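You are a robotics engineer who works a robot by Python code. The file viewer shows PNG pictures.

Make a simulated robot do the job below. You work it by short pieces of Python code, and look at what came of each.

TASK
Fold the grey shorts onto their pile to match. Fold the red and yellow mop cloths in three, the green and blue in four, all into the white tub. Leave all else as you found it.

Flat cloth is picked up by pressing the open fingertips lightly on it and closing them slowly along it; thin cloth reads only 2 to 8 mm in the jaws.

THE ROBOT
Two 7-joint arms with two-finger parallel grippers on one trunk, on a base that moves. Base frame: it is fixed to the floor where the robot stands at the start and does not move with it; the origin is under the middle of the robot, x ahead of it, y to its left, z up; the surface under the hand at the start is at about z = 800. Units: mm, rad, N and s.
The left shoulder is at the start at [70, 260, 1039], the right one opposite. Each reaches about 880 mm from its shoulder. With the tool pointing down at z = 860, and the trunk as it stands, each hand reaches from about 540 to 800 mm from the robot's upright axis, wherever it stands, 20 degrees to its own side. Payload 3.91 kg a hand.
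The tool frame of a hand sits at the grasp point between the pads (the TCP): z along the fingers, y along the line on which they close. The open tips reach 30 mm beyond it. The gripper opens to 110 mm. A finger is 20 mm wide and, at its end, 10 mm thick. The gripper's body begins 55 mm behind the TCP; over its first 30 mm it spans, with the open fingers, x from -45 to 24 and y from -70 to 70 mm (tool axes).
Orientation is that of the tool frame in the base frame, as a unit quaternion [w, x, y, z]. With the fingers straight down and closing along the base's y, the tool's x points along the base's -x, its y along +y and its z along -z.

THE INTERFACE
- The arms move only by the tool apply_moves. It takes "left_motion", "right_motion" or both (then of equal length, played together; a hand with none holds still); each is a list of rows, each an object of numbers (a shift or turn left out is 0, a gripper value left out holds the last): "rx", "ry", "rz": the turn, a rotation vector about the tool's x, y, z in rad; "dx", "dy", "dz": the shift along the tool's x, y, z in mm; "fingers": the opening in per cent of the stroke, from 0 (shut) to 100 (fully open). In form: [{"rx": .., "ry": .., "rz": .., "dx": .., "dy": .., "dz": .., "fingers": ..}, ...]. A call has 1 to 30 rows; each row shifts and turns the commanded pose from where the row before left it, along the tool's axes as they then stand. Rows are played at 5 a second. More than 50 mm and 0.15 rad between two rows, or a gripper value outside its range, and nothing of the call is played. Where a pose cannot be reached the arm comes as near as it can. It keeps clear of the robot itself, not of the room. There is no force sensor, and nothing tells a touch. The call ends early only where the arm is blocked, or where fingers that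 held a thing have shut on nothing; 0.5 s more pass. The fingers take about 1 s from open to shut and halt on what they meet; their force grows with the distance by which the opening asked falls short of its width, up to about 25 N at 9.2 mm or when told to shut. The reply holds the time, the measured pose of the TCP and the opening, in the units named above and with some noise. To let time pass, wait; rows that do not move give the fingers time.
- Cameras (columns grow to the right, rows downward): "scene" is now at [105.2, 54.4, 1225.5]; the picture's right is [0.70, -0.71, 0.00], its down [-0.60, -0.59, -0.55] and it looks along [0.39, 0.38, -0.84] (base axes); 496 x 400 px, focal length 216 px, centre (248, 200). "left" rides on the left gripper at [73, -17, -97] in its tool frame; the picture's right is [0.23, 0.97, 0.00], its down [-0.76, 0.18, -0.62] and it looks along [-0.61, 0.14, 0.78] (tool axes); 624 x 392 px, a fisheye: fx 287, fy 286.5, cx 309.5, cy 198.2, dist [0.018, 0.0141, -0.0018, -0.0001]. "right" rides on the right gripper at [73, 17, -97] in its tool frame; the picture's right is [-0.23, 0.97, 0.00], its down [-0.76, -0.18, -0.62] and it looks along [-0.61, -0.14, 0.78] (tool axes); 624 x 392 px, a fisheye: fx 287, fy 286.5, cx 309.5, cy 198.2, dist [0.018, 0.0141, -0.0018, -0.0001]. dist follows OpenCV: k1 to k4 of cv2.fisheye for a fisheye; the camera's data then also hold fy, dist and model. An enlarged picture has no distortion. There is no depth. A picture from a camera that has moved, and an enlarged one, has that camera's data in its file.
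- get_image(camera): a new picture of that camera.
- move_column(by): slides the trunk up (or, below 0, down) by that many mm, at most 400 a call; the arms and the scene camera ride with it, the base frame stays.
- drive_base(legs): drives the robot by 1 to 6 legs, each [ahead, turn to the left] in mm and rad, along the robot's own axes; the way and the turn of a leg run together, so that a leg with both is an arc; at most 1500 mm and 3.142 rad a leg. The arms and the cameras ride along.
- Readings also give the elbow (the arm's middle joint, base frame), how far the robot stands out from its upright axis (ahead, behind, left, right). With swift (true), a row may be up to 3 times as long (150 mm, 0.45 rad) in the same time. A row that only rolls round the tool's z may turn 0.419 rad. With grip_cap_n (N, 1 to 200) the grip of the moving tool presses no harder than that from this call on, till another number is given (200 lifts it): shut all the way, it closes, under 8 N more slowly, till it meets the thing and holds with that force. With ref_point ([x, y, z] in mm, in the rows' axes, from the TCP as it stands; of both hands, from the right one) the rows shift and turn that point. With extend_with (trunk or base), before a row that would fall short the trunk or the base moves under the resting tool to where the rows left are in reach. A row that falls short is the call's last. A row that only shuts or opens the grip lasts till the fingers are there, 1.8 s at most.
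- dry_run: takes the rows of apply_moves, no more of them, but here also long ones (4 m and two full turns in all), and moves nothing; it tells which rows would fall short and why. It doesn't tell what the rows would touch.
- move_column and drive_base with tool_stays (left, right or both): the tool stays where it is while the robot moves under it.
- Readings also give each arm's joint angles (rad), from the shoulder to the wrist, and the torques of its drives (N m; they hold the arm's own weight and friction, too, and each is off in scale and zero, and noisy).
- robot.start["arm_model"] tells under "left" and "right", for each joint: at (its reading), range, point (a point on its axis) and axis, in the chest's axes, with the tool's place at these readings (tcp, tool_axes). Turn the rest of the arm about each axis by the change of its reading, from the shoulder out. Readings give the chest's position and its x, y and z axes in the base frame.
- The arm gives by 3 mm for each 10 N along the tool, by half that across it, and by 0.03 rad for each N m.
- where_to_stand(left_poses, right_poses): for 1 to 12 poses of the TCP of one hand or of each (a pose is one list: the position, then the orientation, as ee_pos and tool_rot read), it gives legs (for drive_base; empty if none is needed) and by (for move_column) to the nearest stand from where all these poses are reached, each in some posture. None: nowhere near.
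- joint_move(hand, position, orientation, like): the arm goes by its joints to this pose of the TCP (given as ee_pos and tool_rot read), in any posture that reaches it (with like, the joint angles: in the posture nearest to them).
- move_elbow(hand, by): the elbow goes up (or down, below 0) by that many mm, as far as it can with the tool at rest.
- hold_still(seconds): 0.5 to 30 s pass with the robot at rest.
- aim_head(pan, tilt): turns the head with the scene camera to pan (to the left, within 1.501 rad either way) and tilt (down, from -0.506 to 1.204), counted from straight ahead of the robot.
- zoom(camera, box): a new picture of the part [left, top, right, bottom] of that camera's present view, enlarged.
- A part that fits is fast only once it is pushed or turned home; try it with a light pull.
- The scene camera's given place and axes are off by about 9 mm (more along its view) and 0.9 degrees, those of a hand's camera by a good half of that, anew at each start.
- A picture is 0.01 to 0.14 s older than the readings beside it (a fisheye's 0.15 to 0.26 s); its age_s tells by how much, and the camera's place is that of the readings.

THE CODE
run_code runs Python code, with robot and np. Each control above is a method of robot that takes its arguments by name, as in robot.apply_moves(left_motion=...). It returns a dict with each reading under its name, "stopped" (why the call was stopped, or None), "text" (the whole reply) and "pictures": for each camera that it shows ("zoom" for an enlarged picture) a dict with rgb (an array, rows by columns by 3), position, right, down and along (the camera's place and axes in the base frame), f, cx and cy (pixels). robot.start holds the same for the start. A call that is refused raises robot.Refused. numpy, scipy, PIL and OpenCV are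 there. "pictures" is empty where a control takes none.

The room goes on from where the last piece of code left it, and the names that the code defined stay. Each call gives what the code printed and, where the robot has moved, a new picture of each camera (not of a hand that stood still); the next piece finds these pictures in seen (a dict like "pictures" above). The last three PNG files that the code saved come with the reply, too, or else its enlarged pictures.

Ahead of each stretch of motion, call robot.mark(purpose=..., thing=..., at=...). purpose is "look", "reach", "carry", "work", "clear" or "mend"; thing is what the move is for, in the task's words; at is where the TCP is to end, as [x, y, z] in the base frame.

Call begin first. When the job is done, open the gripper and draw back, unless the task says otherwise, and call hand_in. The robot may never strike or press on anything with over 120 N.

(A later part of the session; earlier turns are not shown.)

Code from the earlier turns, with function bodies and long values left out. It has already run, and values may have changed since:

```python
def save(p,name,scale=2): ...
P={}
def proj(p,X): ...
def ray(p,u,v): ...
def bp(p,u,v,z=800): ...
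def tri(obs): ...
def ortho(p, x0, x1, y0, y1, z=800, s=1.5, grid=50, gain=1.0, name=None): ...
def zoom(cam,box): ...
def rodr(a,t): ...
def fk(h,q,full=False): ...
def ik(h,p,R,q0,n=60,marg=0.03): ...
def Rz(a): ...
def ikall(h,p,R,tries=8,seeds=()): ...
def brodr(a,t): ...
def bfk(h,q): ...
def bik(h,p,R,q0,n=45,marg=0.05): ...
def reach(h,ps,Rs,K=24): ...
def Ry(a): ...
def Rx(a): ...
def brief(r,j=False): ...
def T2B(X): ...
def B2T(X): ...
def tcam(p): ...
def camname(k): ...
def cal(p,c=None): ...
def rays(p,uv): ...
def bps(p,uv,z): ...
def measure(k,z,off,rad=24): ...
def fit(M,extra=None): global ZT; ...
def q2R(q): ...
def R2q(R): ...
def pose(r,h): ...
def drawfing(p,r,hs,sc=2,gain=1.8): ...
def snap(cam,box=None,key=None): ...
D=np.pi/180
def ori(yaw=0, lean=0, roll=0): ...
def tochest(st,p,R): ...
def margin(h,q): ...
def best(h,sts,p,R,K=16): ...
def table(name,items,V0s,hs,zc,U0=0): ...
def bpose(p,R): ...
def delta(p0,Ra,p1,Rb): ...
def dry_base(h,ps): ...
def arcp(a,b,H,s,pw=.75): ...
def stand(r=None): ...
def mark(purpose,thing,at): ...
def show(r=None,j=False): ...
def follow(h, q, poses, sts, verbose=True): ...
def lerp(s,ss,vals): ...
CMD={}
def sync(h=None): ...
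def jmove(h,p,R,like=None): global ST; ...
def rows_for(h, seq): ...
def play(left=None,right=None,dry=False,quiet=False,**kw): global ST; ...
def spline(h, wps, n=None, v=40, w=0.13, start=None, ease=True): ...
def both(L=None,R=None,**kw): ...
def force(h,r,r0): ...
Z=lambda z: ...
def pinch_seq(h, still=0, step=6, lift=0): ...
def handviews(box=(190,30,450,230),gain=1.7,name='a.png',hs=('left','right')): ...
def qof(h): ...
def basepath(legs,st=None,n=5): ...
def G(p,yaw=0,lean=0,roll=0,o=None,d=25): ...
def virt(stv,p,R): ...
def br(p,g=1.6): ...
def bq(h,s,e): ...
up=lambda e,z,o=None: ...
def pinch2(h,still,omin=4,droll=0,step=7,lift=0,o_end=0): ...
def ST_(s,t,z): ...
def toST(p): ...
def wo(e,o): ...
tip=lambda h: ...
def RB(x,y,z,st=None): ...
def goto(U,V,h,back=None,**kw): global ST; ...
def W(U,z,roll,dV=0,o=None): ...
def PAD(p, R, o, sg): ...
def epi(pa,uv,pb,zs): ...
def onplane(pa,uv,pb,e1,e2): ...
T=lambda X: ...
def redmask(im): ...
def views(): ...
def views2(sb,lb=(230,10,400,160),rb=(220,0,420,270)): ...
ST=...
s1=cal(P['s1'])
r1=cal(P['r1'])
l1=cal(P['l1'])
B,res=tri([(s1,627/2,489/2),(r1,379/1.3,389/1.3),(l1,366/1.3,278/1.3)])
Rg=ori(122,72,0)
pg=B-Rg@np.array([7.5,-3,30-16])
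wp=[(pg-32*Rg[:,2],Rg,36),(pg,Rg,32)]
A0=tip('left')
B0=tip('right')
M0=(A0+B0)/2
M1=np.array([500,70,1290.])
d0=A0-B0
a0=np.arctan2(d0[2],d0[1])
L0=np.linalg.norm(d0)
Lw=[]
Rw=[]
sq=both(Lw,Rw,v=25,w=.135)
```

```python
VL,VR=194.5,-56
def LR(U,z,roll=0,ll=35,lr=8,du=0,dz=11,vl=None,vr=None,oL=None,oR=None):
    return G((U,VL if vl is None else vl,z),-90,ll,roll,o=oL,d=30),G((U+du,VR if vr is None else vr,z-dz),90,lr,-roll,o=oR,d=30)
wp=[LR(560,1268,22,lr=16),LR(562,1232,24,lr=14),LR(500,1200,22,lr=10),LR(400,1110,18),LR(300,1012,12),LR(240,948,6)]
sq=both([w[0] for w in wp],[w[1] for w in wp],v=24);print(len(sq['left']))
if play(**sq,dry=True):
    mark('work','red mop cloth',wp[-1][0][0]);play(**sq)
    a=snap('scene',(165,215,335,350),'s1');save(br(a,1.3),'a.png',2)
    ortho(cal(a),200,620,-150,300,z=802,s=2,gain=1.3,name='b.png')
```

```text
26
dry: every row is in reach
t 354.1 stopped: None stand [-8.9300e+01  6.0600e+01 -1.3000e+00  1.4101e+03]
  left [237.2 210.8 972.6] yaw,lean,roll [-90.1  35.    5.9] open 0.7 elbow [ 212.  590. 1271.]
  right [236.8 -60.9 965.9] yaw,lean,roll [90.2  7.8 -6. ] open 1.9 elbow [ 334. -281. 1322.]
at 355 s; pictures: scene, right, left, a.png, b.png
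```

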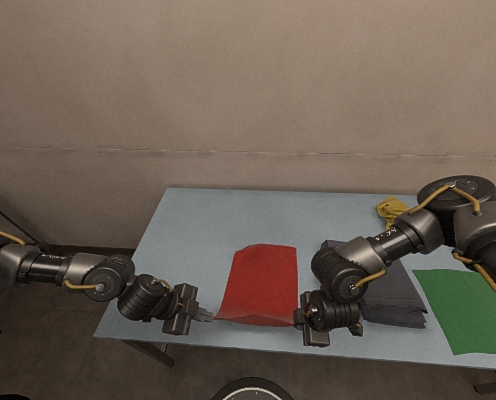

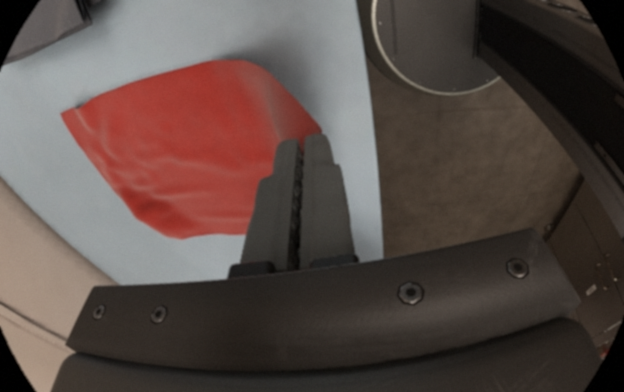

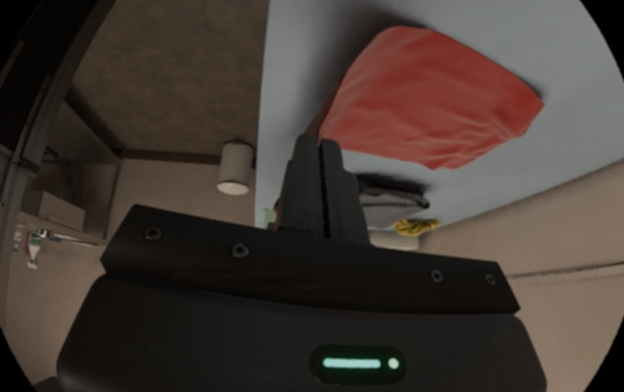

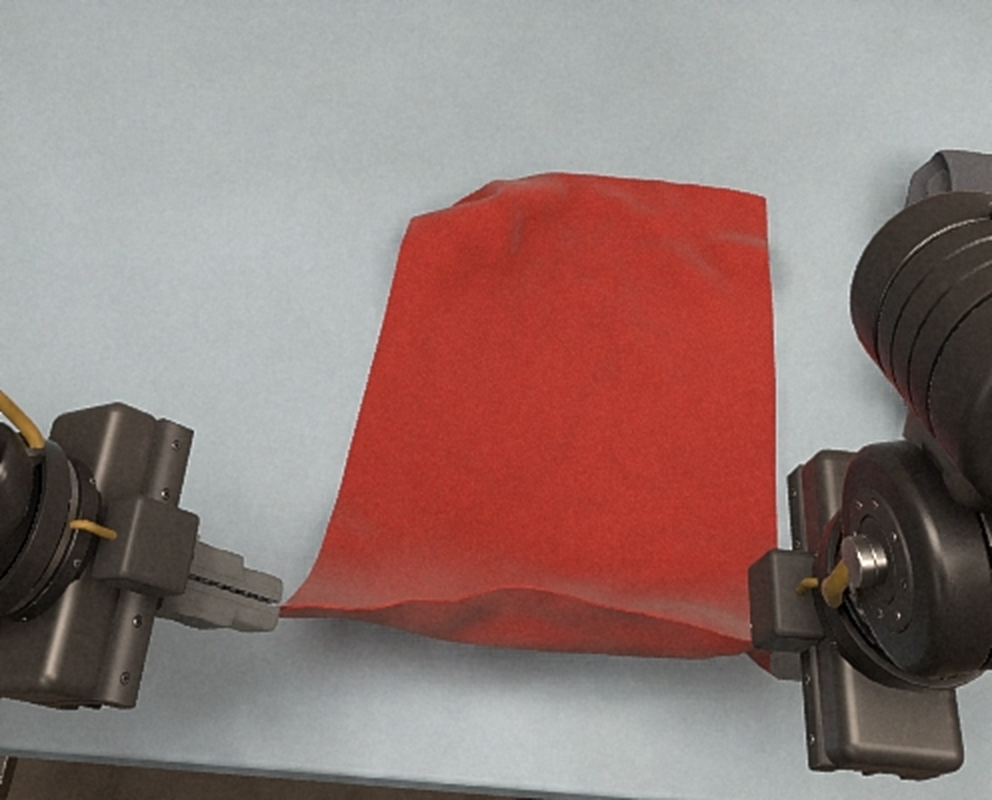

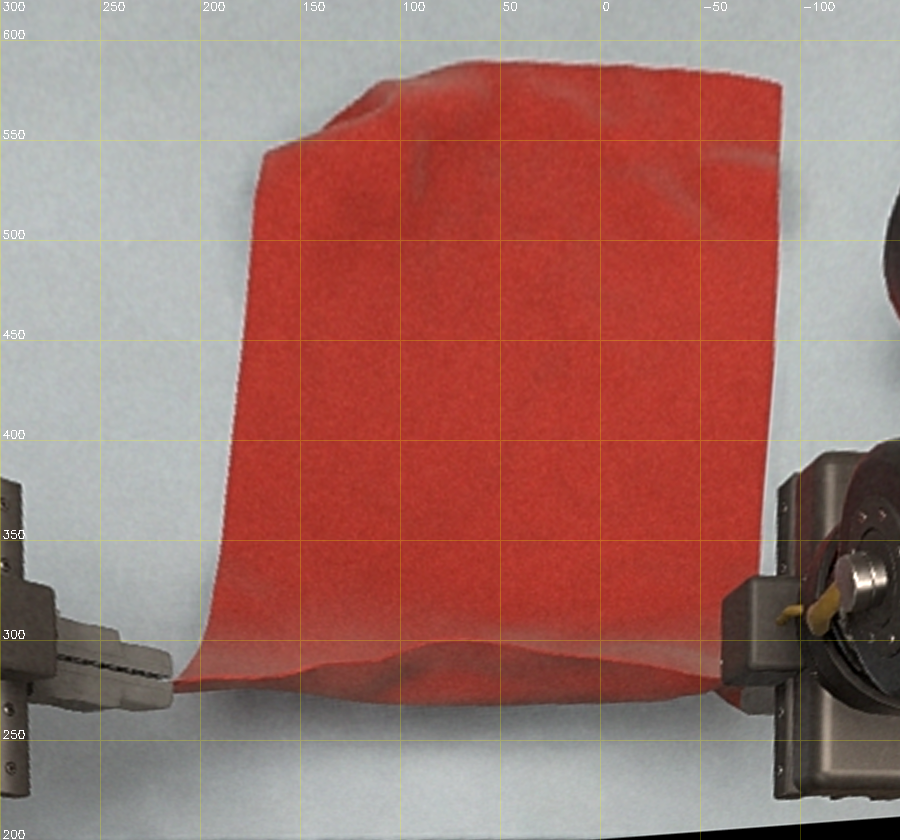

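```python
def LR2(pl,pr,roll,yaw=0,ll=35,lr=8,oL=None,oR=None):
    return G(pl,-90+yaw,ll,roll,o=oL,d=30),G(pr,90+yaw,lr,-roll,o=oR,d=30)
wp=[LR2((300,192,940),(287,-59,927),-2,-2),LR2((370,188,908),(349,-63,897),-8,-3.5),LR2((418,185,857),(389,-67,849),-13,-4.3,ll=32),LR2((437,183,816),(405,-68,812),-16,-4.3,ll=30)]
sq=both([w[0] for w in wp],[w[1] for w in wp],v=18);print(len(sq['left']))
if play(**sq,dry=True):
    mark('work','red mop cloth',wp[-1][0][0]);play(**sq)
    a=snap('scene',(165,215,335,350),'s1');save(br(a,1.3),'a.png',2)
    ortho(cal(a),200,620,-150,300,z=804,s=2,gain=1.3,name='b.png');handviews(name='c.png',box=(150,0,470,280),gain=1.4)
```

```text
18
dry: every row is in reach
t 358.8 stopped: None stand [-8.9500e+01  6.0500e+01 -1.3000e+00  1.4111e+03]
  left [444.3 196.9 840.9] yaw,lean,roll [-94.   30.1 -15.8] open 0.7 elbow [ 316.  354. 1226.]
  right [413.6 -73.5 840.5] yaw,lean,roll [85.6  7.7 15.6] open 1.9 elbow [ 319. -207. 1252.]
at 359 s; pictures: scene, right, left, a.png, b.png, c.png
```

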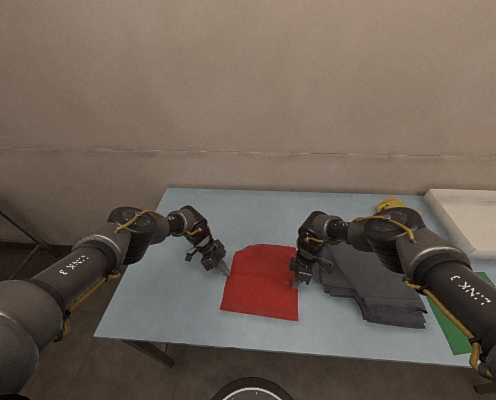

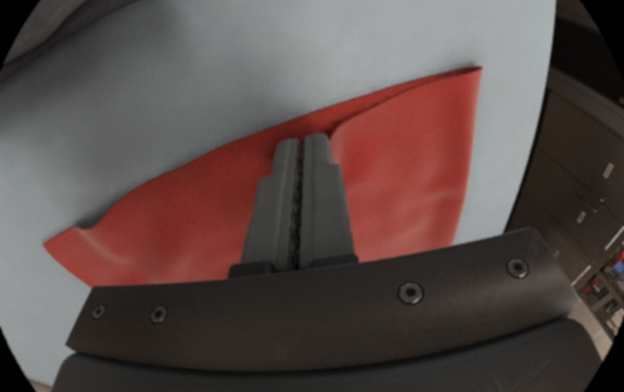

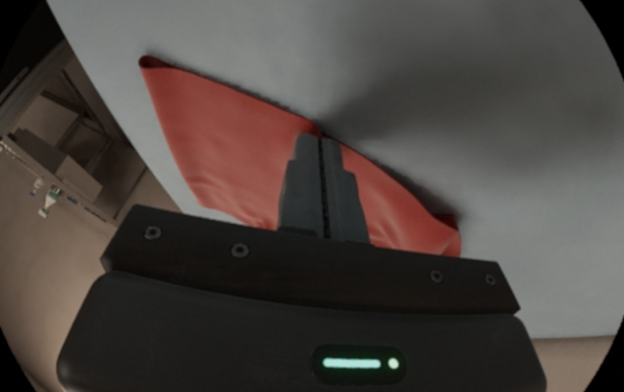

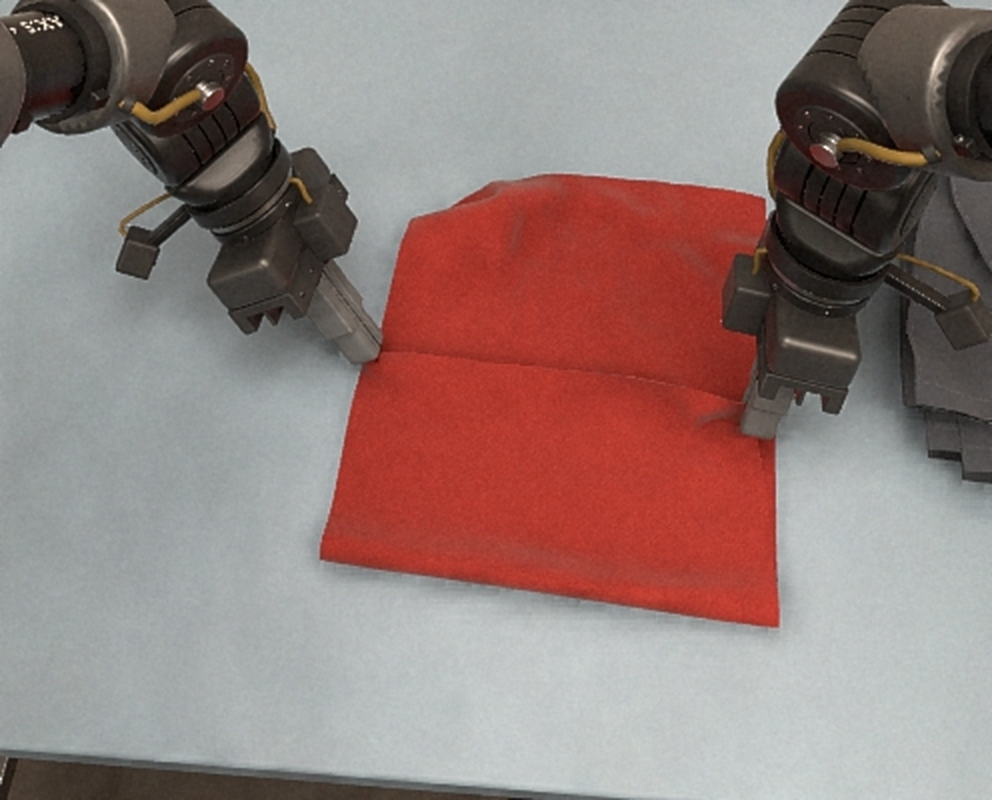

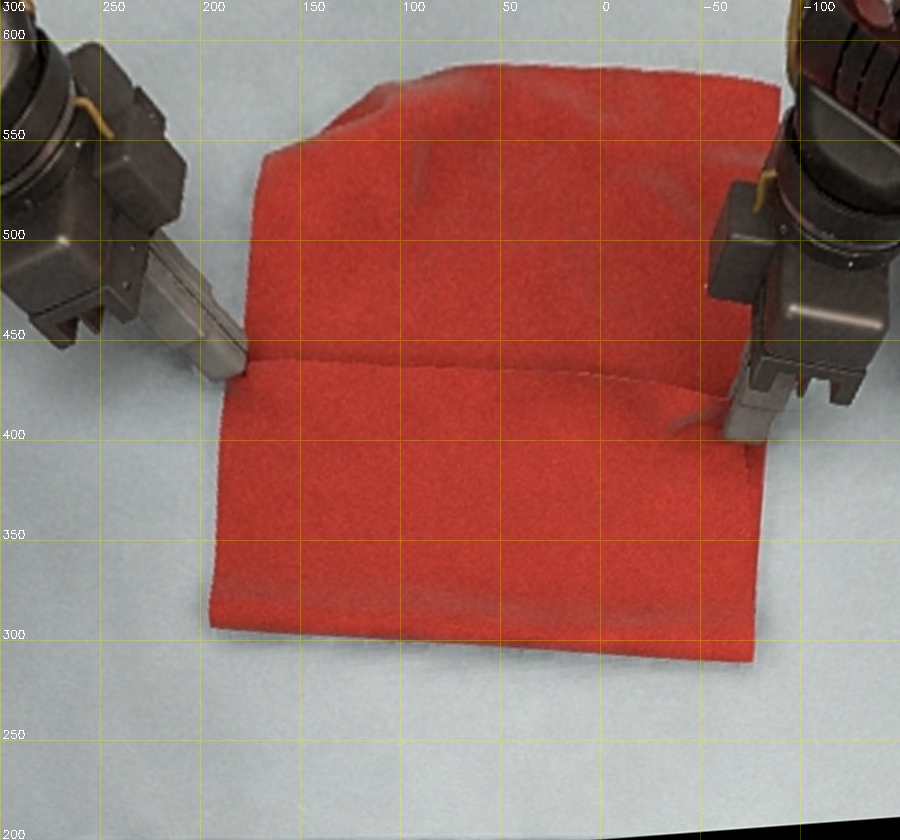

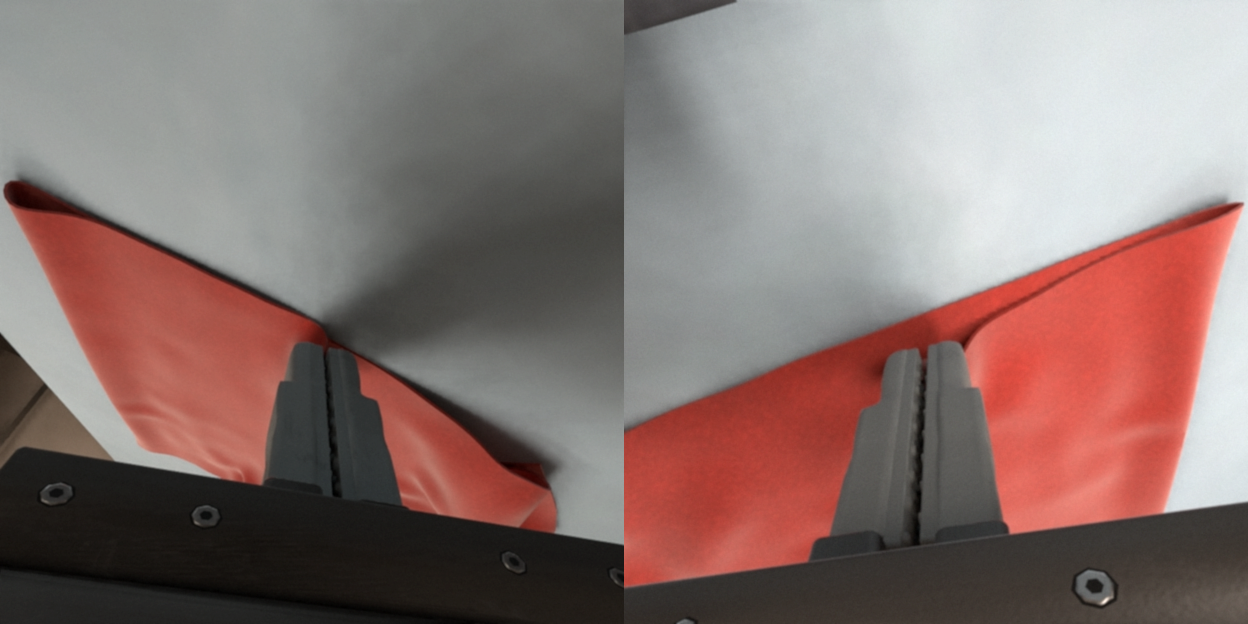

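```python
c=snap('left',(380,170,500,290),'l1');save(br(c,1.5),'a.png',1.3)
a=snap('scene',(222,235,282,283),'s1');save(br(a,1.4),'b.png',2)
b=snap('right',(20,180,200,300),'r1');save(br(b,1.5),'c.png',1.3)
```

```text
at 359 s; pictures: a.png, b.png, c.png
```

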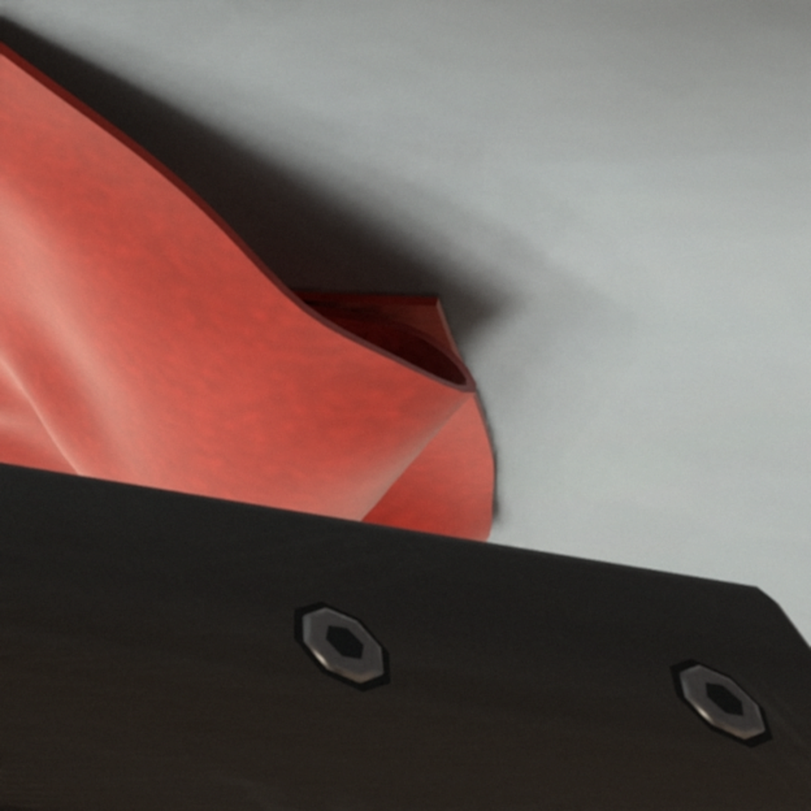

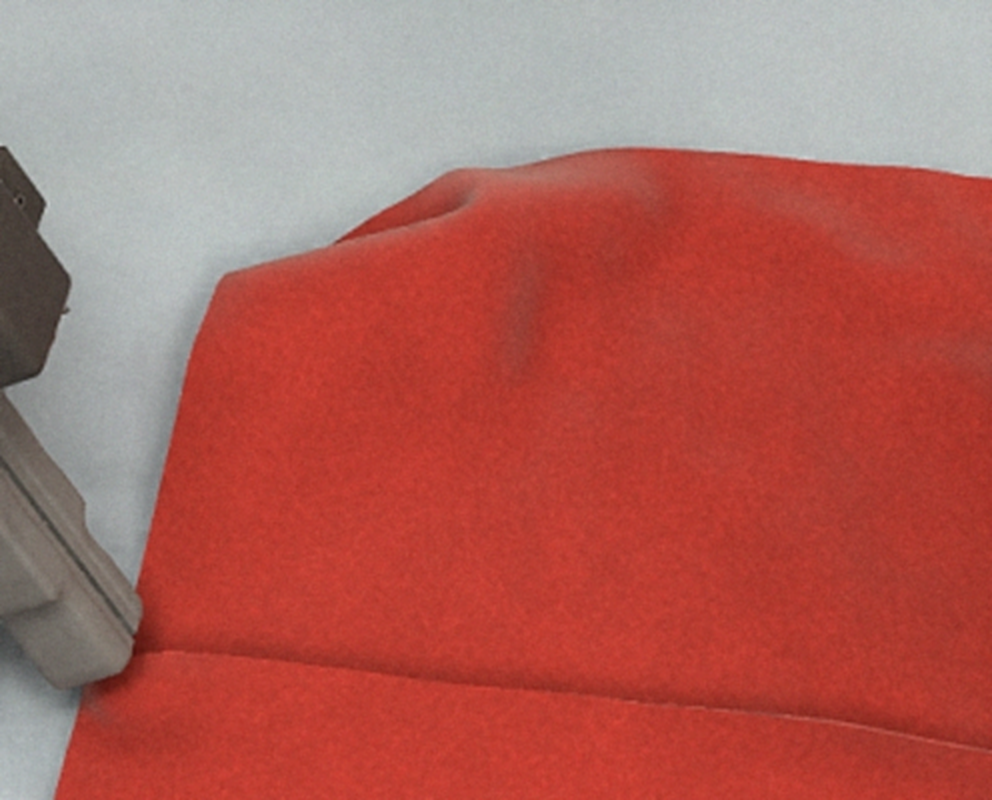

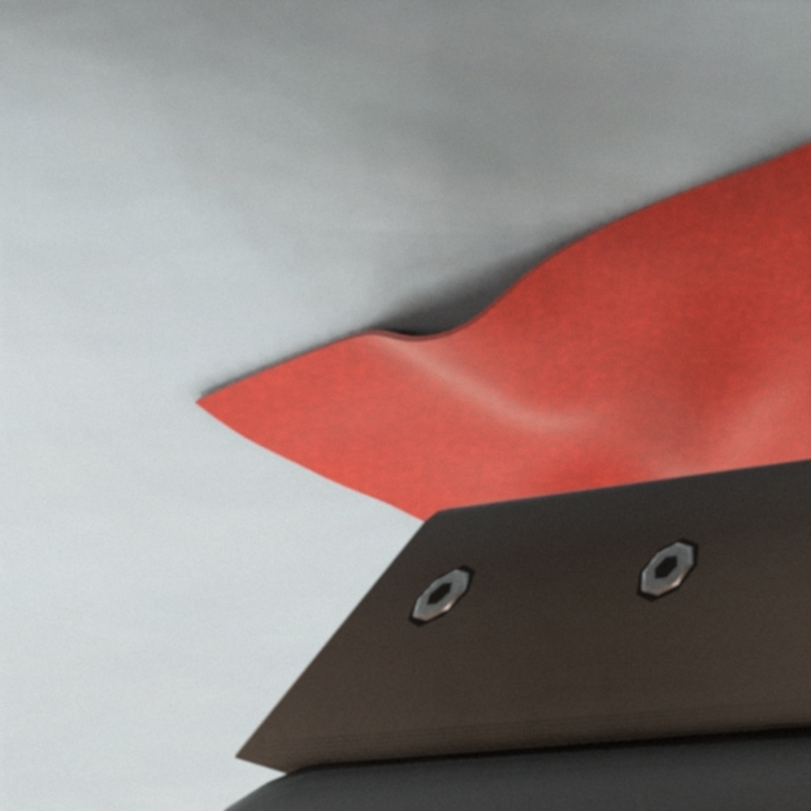

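```python
s1=cal(P['s1']);r1=cal(P['r1']);l1=cal(P['l1'])
for uv in[(439,297),(300,292),(478,400),(495,470),(490,540)]:print(uv,bp(l1,uv[0]/1.3,uv[1]/1.3,802))
print(tri([(s1,222/2,277/2),(l1,472/1.3,390/1.3)]))
for uv in[(335,243),(390,208),(450,172),(520,165),(620,150)]:print('scene',uv,bp(s1,uv[0]/2,uv[1]/2,802))
print('top fold',[bp(s1,u/2,v/2,815).round() for u,v in[(225,275),(335,245),(460,210)]])
print('C',bp(r1,196/1.3,403/1.3,802),bp(r1,365/1.3,333/1.3,802),bp(r1,237/1.3,435/1.3,802),bp(r1,425/1.3,520/1.3,802))
```

```text
(439, 297) [532.36351405 168.71020485 802.        ]
(300, 292) [522.03675766 157.67553007 802.        ]
(478, 400) [549.77856757 151.10641661 802.        ]
(495, 470) [563.03673225 136.05853457 802.        ]
(490, 540) [577.14910718 115.67469424 802.        ]
(array([538.36880264, 166.54694034, 809.76765249]), [array([-0.2, -1.7]), array([-4.9, -4.4])])
scene (335, 243) [554.00974831 139.18741084 802.        ]
scene (390, 208) [565.44249767 125.81797737 802.        ]
scene (450, 172) [577.44377252 110.94896214 802.        ]
scene (520, 165) [580.80393142  92.63779051 802.        ]
scene (620, 150) [587.16922297  66.47147261 802.        ]
top fold [array([535., 165., 815.]), array([545., 138., 815.]), array([558., 107., 815.])]
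C [576.03917137 -89.67449442 802.        ] [542.49007569 -88.65261547 802.        ] [580.10243339 -80.02553634 802.        ] [584.34281318 -38.31412884 802.        ]
at 359 s; pictures: none, as the robot has not moved
```

```python
tl,tr=tip('left'),tip('right')
wp=[LR2(tl+[2,0,0],tr+[3,-2,0],-16,-4.3,ll=30,oL=16,oR=16),LR2(tl+[10,4,3],tr+[22,-5,2],-14,-4.3,ll=28,oL=24,oR=26),LR2(tl+[20,0,50],tr+[45,-5,50],-4,-2,ll=18,lr=12,oL=38,oR=34)]
a1=both([wp[0][0]],[wp[0][1]],n=3);
sq={h:a1[h]+[(a1[h][-1][0],a1[h][-1][1],16)] for h in a1}
mark('clear','red mop cloth',wp[-1][0][0]);play(**sq,quiet=True)
sq=both([w[0] for w in wp[1:]],[w[1] for w in wp[1:]],v=14);play(**sq,quiet=True)
mark('reach','red mop cloth',(556,136,835))
ST=robot.drive_base(legs=[[100,0]]);sync();show()
a=snap('scene',(165,235,335,370),'s1');ortho(cal(a),250,640,-150,250,z=803,s=2.2,gain=1.3,name='b.png');handviews(name='c.png',box=(150,0,470,280),gain=1.4)
```

```text
t 363.4 stopped: None stand [ 1.5600e+01  5.8100e+01 -1.4000e+00  1.4112e+03]
  left [562.4 189.3 893.5] yaw,lean,roll [-92.   18.   -4.1] open 37.4 elbow [ 436.  402. 1283.]
  right [556.2 -82.7 889.8] yaw,lean,roll [87.8 11.7  4.2] open 33.6 elbow [ 432. -267. 1294.]
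at 363 s; pictures: scene, right, left, b.png, c.png
```

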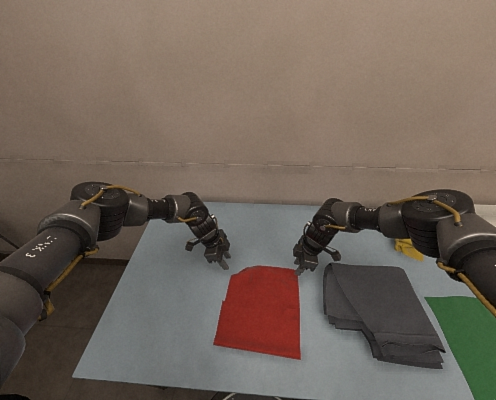

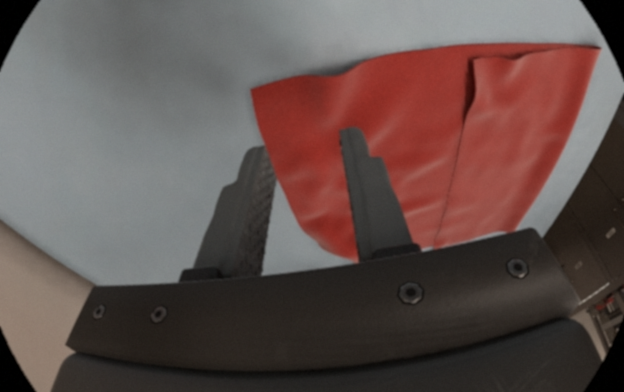

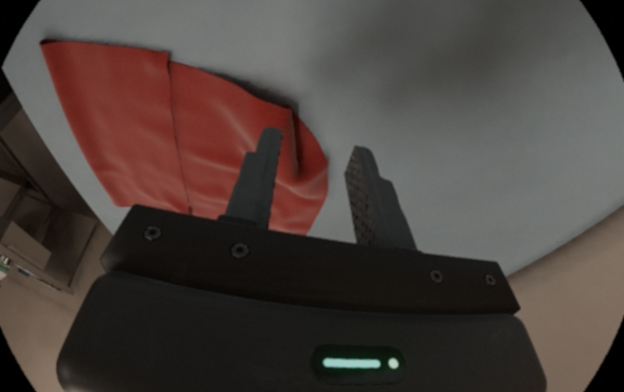

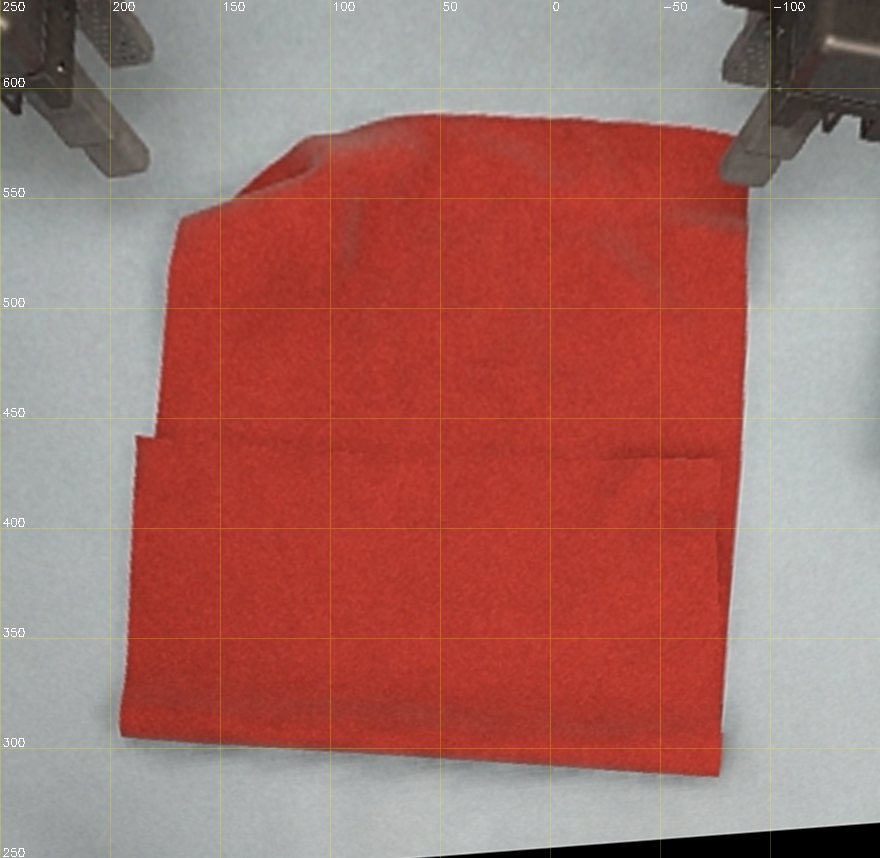

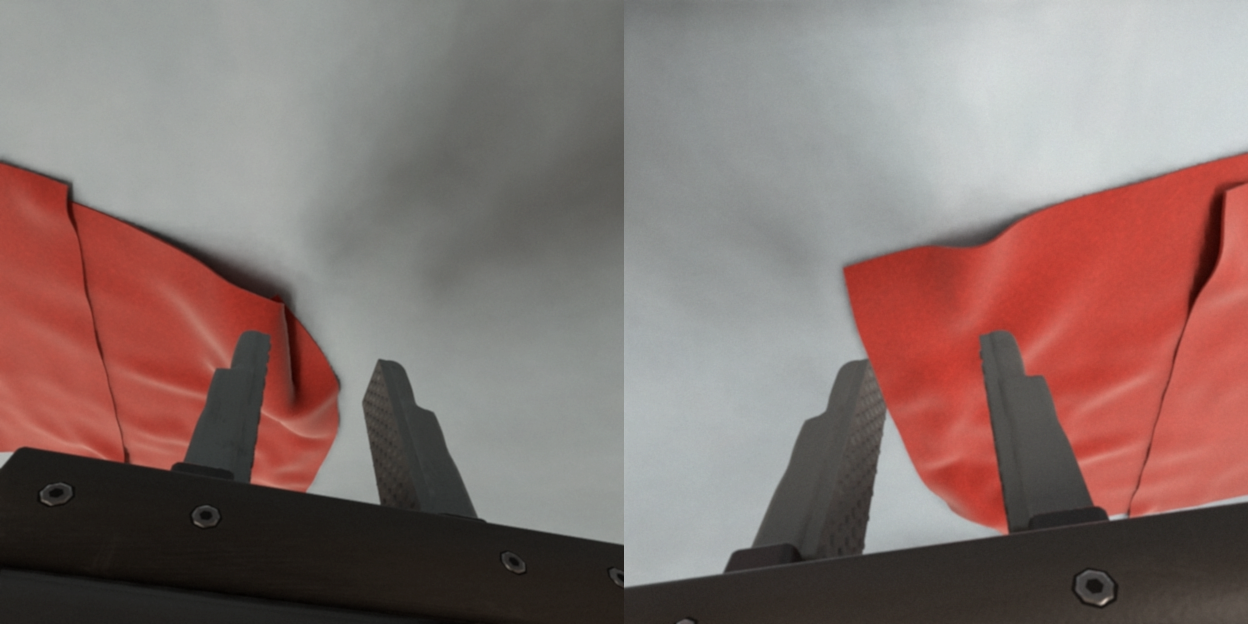

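```python
c=snap('left',(240,70,380,210),'l1');b=snap('right',(210,40,370,200),'r1')
i1=ortho(cal(c),490,620,50,200,z=802,s=4,grid=10,gain=1.7);i2=ortho(cal(b),490,620,-130,20,z=802,s=4,grid=10,gain=1.4)
save(np.concatenate([i1,i2],1),'a.png',1)
```

```text
at 363 s; pictures: a.png
```

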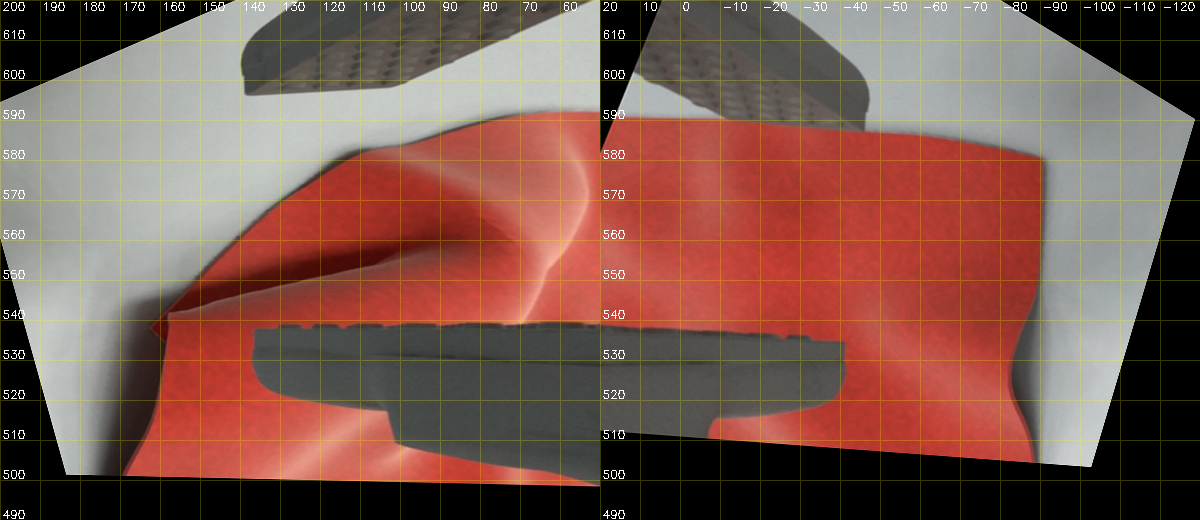

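```python
RR=ori(86,10,4);eR=PAD((589,-74,800),RR,32,-1)
RL=ori(-49,8,6);e1=PAD((567,134,802),RL,38,-1)
e2=PAD((583,135,802),ori(-70,8,6),38,-1);e3=PAD((597,132,802),ori(-92,8,6),38,-1)
sq=both([up(e1,22),e1],[up(eR,18),eR],v=14,w=.12)
d1=spline('left',[e2,e3],v=5,w=.09,start=e1[:2]);d1=[(x[0],x[1],38) for x in d1]
if play(left=sq['left']+d1,right=sq['right'],dry=True):
    mark('reach','red mop cloth',e1[0]);play(**sq,quiet=True)
    mark('work','red mop cloth',e3[0]);play(left=d1)
    a=snap('scene',(200,245,320,340),'s1');ortho(cal(a),450,640,-150,250,z=803,s=2.5,gain=1.3,name='b.png');handviews(name='c.png',box=(190,20,430,240),gain=1.5)
```

```text
dry: every row is in reach
t 368.4 stopped: None stand [ 1.1400e+01  5.8100e+01 -1.3000e+00  1.4111e+03]
  left [610.1 135.6 836.7] yaw,lean,roll [-91.8   8.2   5.8] open 37.4 elbow [ 424.  276. 1239.]
  right [573.  -77.7 833. ] yaw,lean,roll [86.2 10.2  3.8] open 33.6 elbow [ 417. -207. 1244.]
at 368 s; pictures: scene, right, left, b.png, c.png
```

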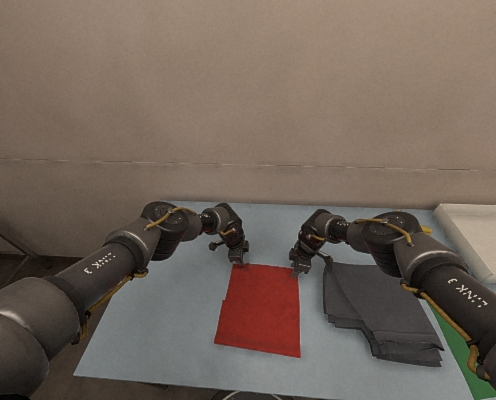

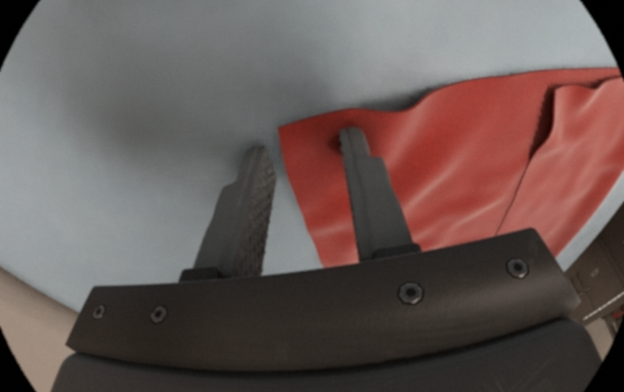

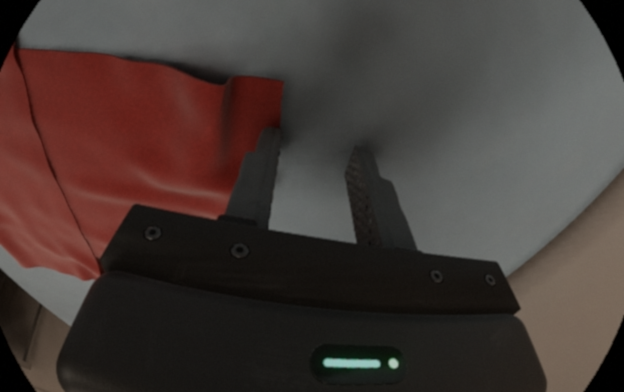

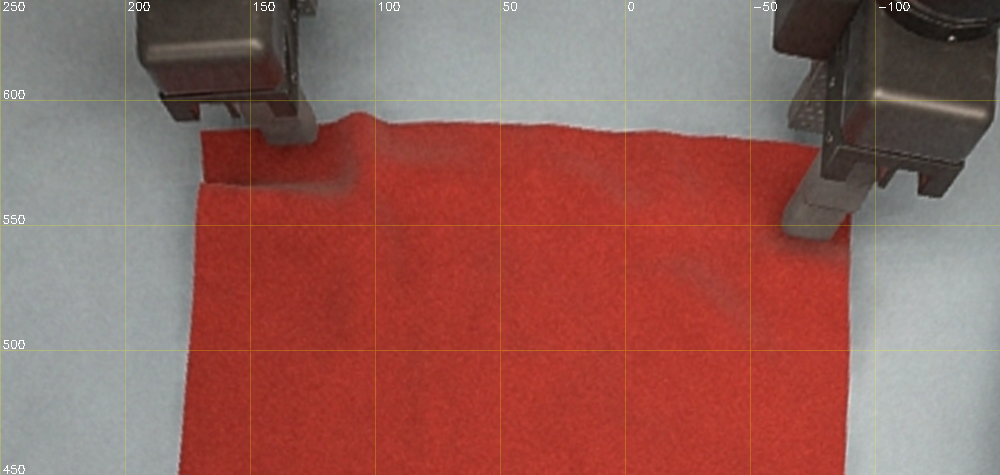

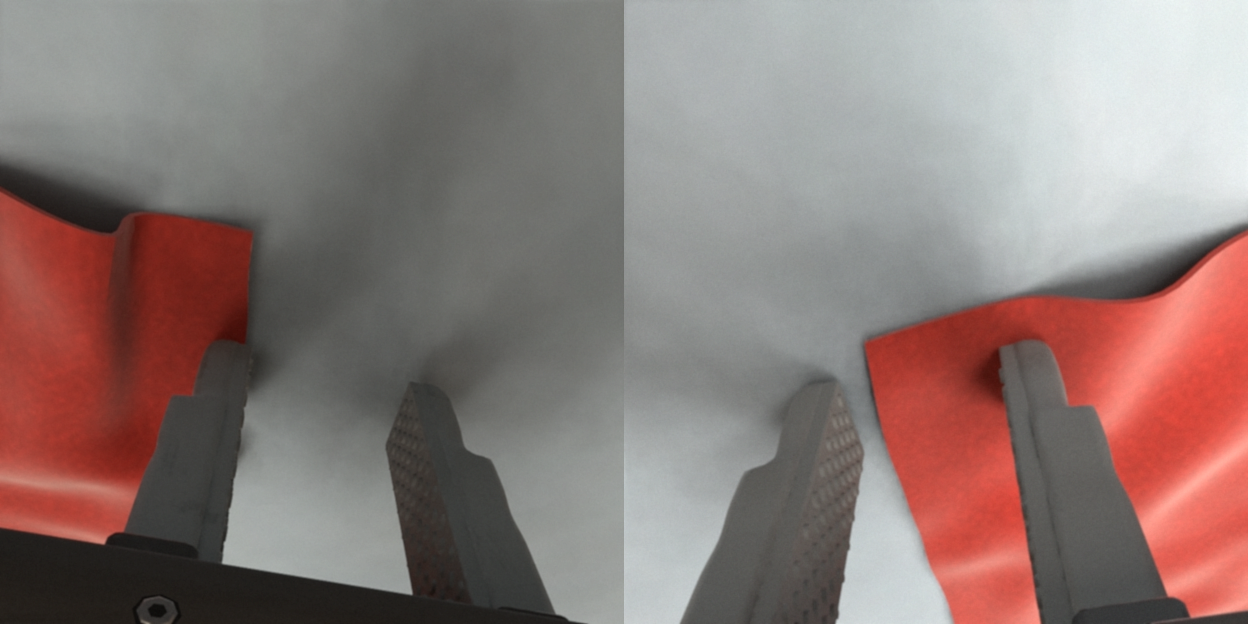

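```python
for h in('left','right'):print(h,CMD[h][0]-pose(ST,h)[0])
for h in('left','right'):CMD[h]=(CMD[h][0]-[3.5,0,0],CMD[h][1])
p0,R_=CMD['left']
RL=ori(-93,10,-4);eL=PAD((604,156,800),RL,32,+1)
d1=[(p0+np.array([4,1,0])*k,R_,38) for k in(1,2,2.2)]
d2=spline('left',[(d1[-1][0]+[-3,2,10],R_,36),up(eL,12),eL],v=9,start=d1[-1][:2])
mark('reach','red mop cloth',eL[0]);play(left=d1+d2);handviews(name='c.png',box=(190,20,430,240),gain=1.5)
```

```text
left [ 2.78268125e+00 -2.76544931e-03 -3.16866090e+00]
right [ 1.81165778 -0.50014985 -2.4116321 ]
t 371.0 stopped: None stand [ 1.1200e+01  5.8200e+01 -1.3000e+00  1.4113e+03]
  left [591.5 162.4 834.2] yaw,lean,roll [-93.   10.1  -3.7] open 32.6 elbow [ 421.  273. 1234.]
  right [572.9 -77.7 833. ] yaw,lean,roll [86.2 10.2  3.8] open 33.6 elbow [ 417. -207. 1244.]
at 371 s; pictures: scene, left, c.png
```

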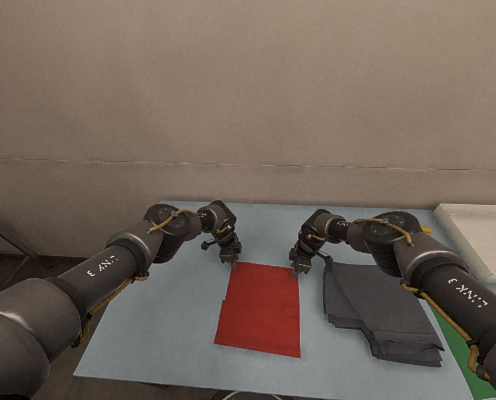

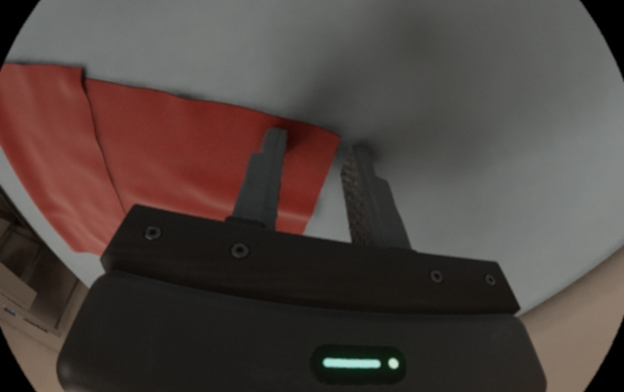

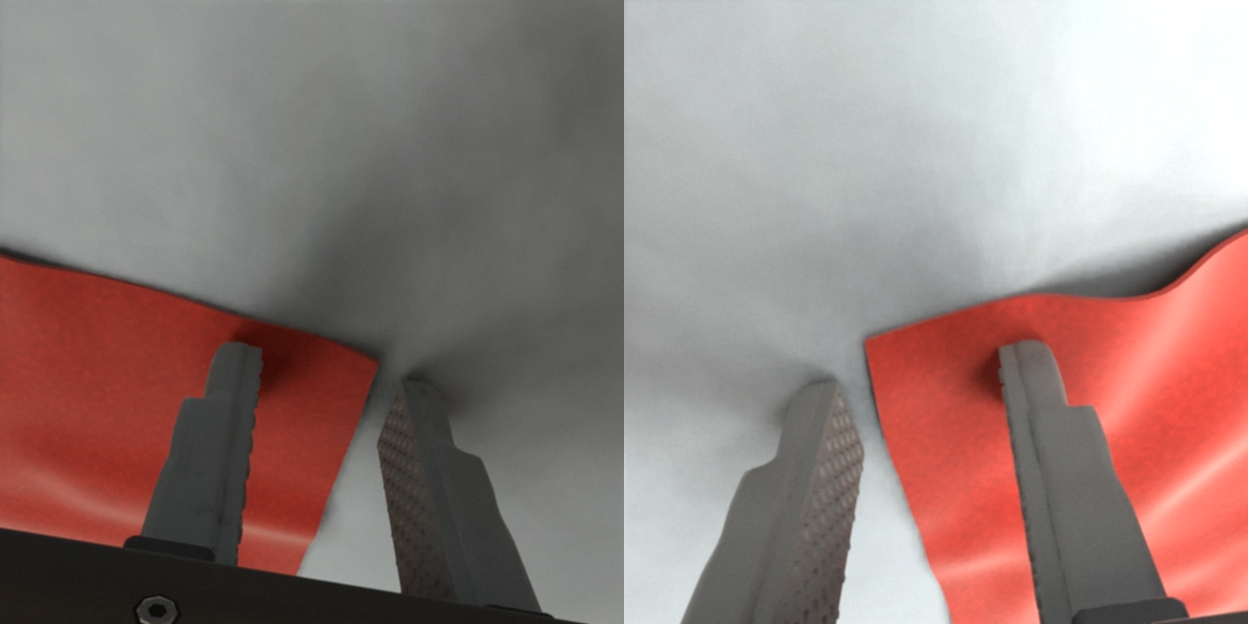

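```python
sl=pinch2('left',-1,droll=-4,step=5);sr=pinch2('right',+1,droll=4,step=5)
n=max(len(sl),len(sr));sl+=[sl[-1]]*(n-len(sl));sr+=[sr[-1]]*(n-len(sr))
sl+=[(sl[-1][0]+np.array([-1,0,1.])*np.array([1,0,4])*k,sl[-1][1],0) for k in(1.5,4,7)];sr+=[(sr[-1][0]+np.array([-1,0,4.])*k,sr[-1][1],0) for k in(1.5,4,7)]
mark('work','red mop cloth',sl[-1][0]);play(left=sl,right=sr);handviews(name='c.png',box=(220,50,400,220),gain=1.5)
a=snap('scene',(200,235,320,340),'s1');save(br(a,1.4),'a.png',2)
```

```text
t 373.6 stopped: None stand [ 1.2300e+01  5.8100e+01 -1.3000e+00  1.4113e+03]
  left [573.1 162.4 859.6] yaw,lean,roll [-93.    9.8  -7.9] open 1.9 elbow [ 435.  298. 1259.]
  right [554.2 -77.3 859.9] yaw,lean,roll [86.1  9.8  7.8] open 1.7 elbow [ 426. -229. 1266.]
at 374 s; pictures: scene, right, left, c.png, a.png
```

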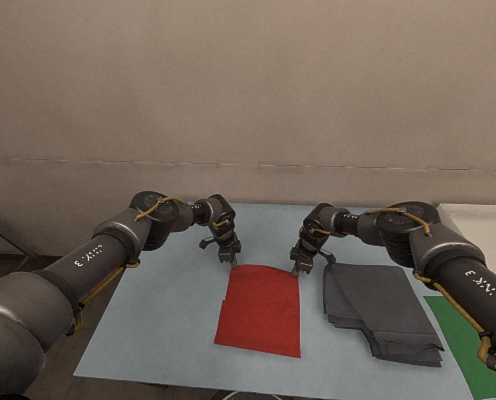

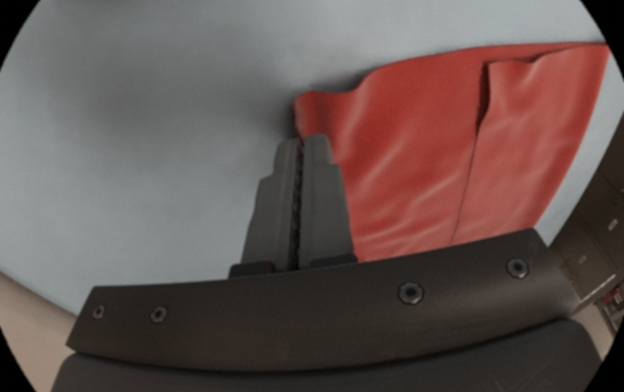

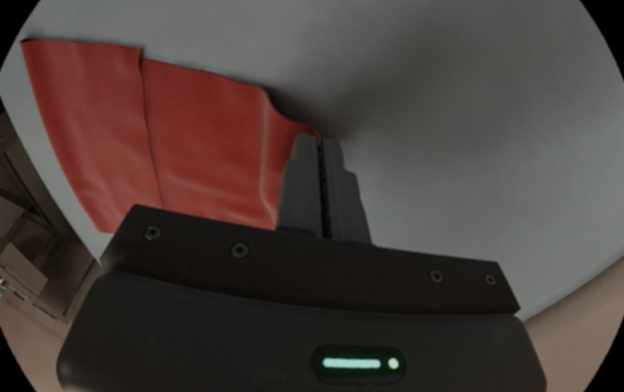

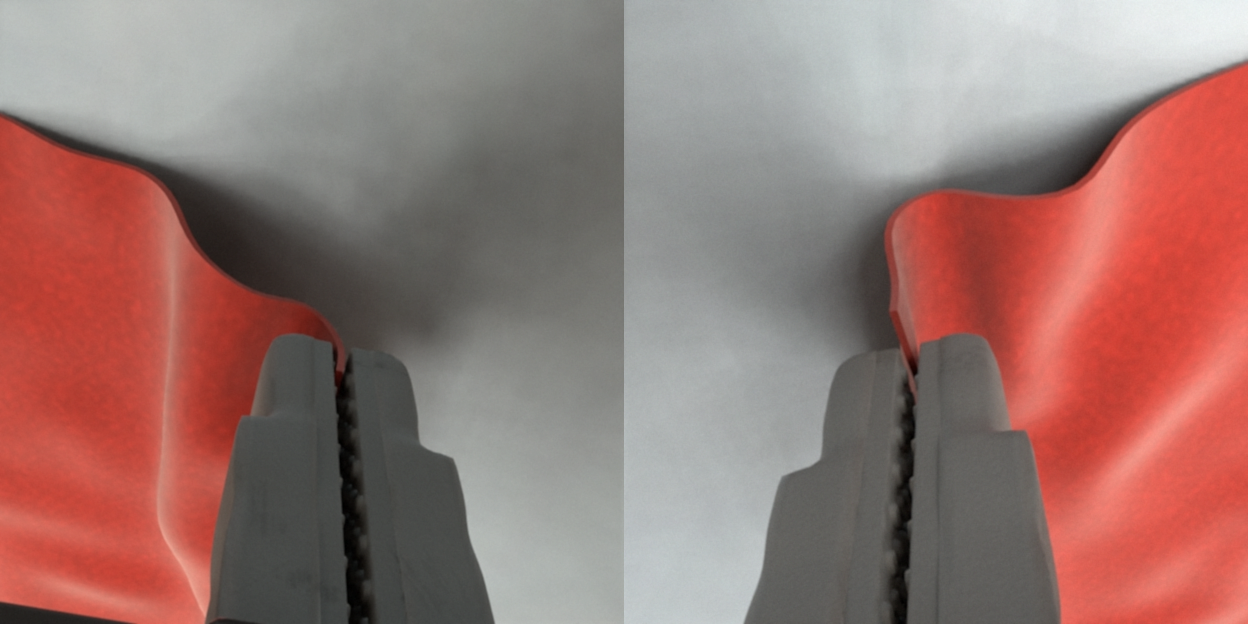

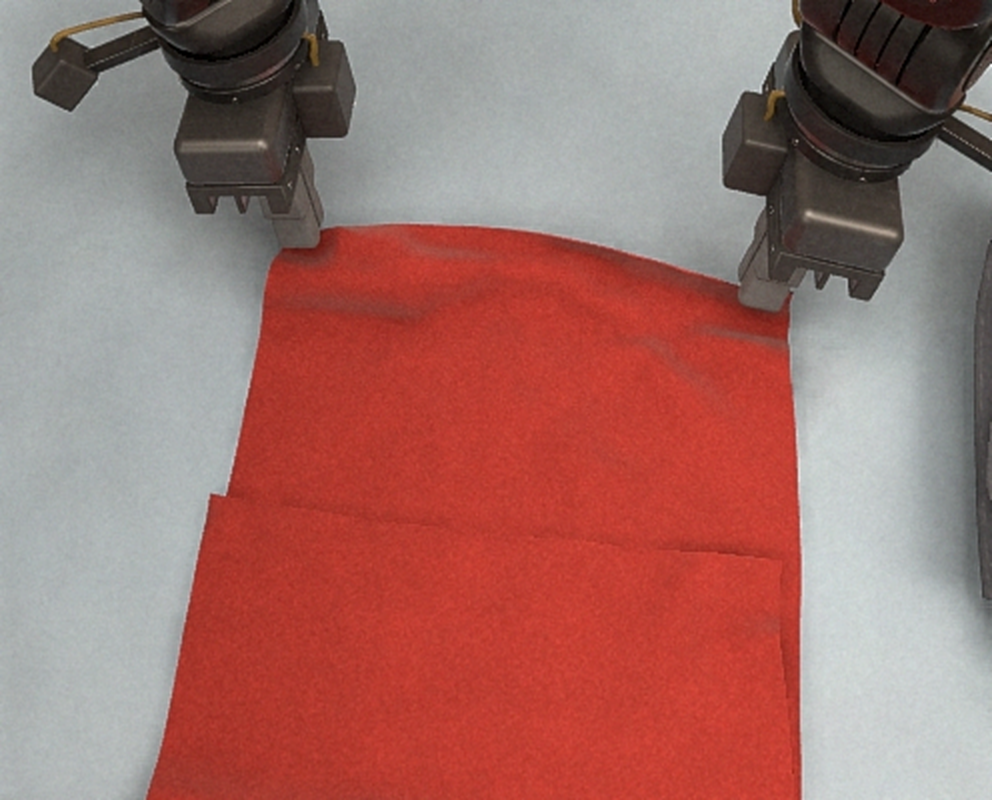

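```python
def LR3(U,z,f_,roll,oL=None,oR=None): return LR2((U,157+21*f_,z),(U-18,-72+15*f_,z),roll,-3.7,ll=10+4*f_,lr=10+4*f_,oL=oL,oR=oR)
wp=[LR3(545,885,.15,-4),LR3(490,926,.35,4),LR3(430,929,.55,12),LR3(365,892,.8,22),LR3(325,843,.95,29),LR3(312,820,1,32)]
sq=both([w[0] for w in wp],[w[1] for w in wp],v=22);print(len(sq['left']))
if play(**sq,dry=True):
    mark('work','red mop cloth',wp[-1][0][0]);play(**sq)
    a=snap('scene',(195,270,325,380),'s1');save(br(a,1.3),'a.png',2)
    ortho(cal(a),240,500,-150,250,z=806,s=2.4,gain=1.3,name='b.png');handviews(name='c.png',box=(150,0,470,280),gain=1.4)
```

```text
20
dry: every row is in reach
t 378.6 stopped: None stand [ 1.2700e+01  5.8800e+01 -1.3000e+00  1.4112e+03]
  left [298.7 186.9 845. ] yaw,lean,roll [-93.6  14.   32.2] open 1.9 elbow [ 267.  490. 1125.]
  right [279.9 -63.5 845.7] yaw,lean,roll [ 86.6  14.  -32.2] open 1.7 elbow [ 286. -318. 1117.]
at 379 s; pictures: scene, right, left, a.png, b.png, c.png
```

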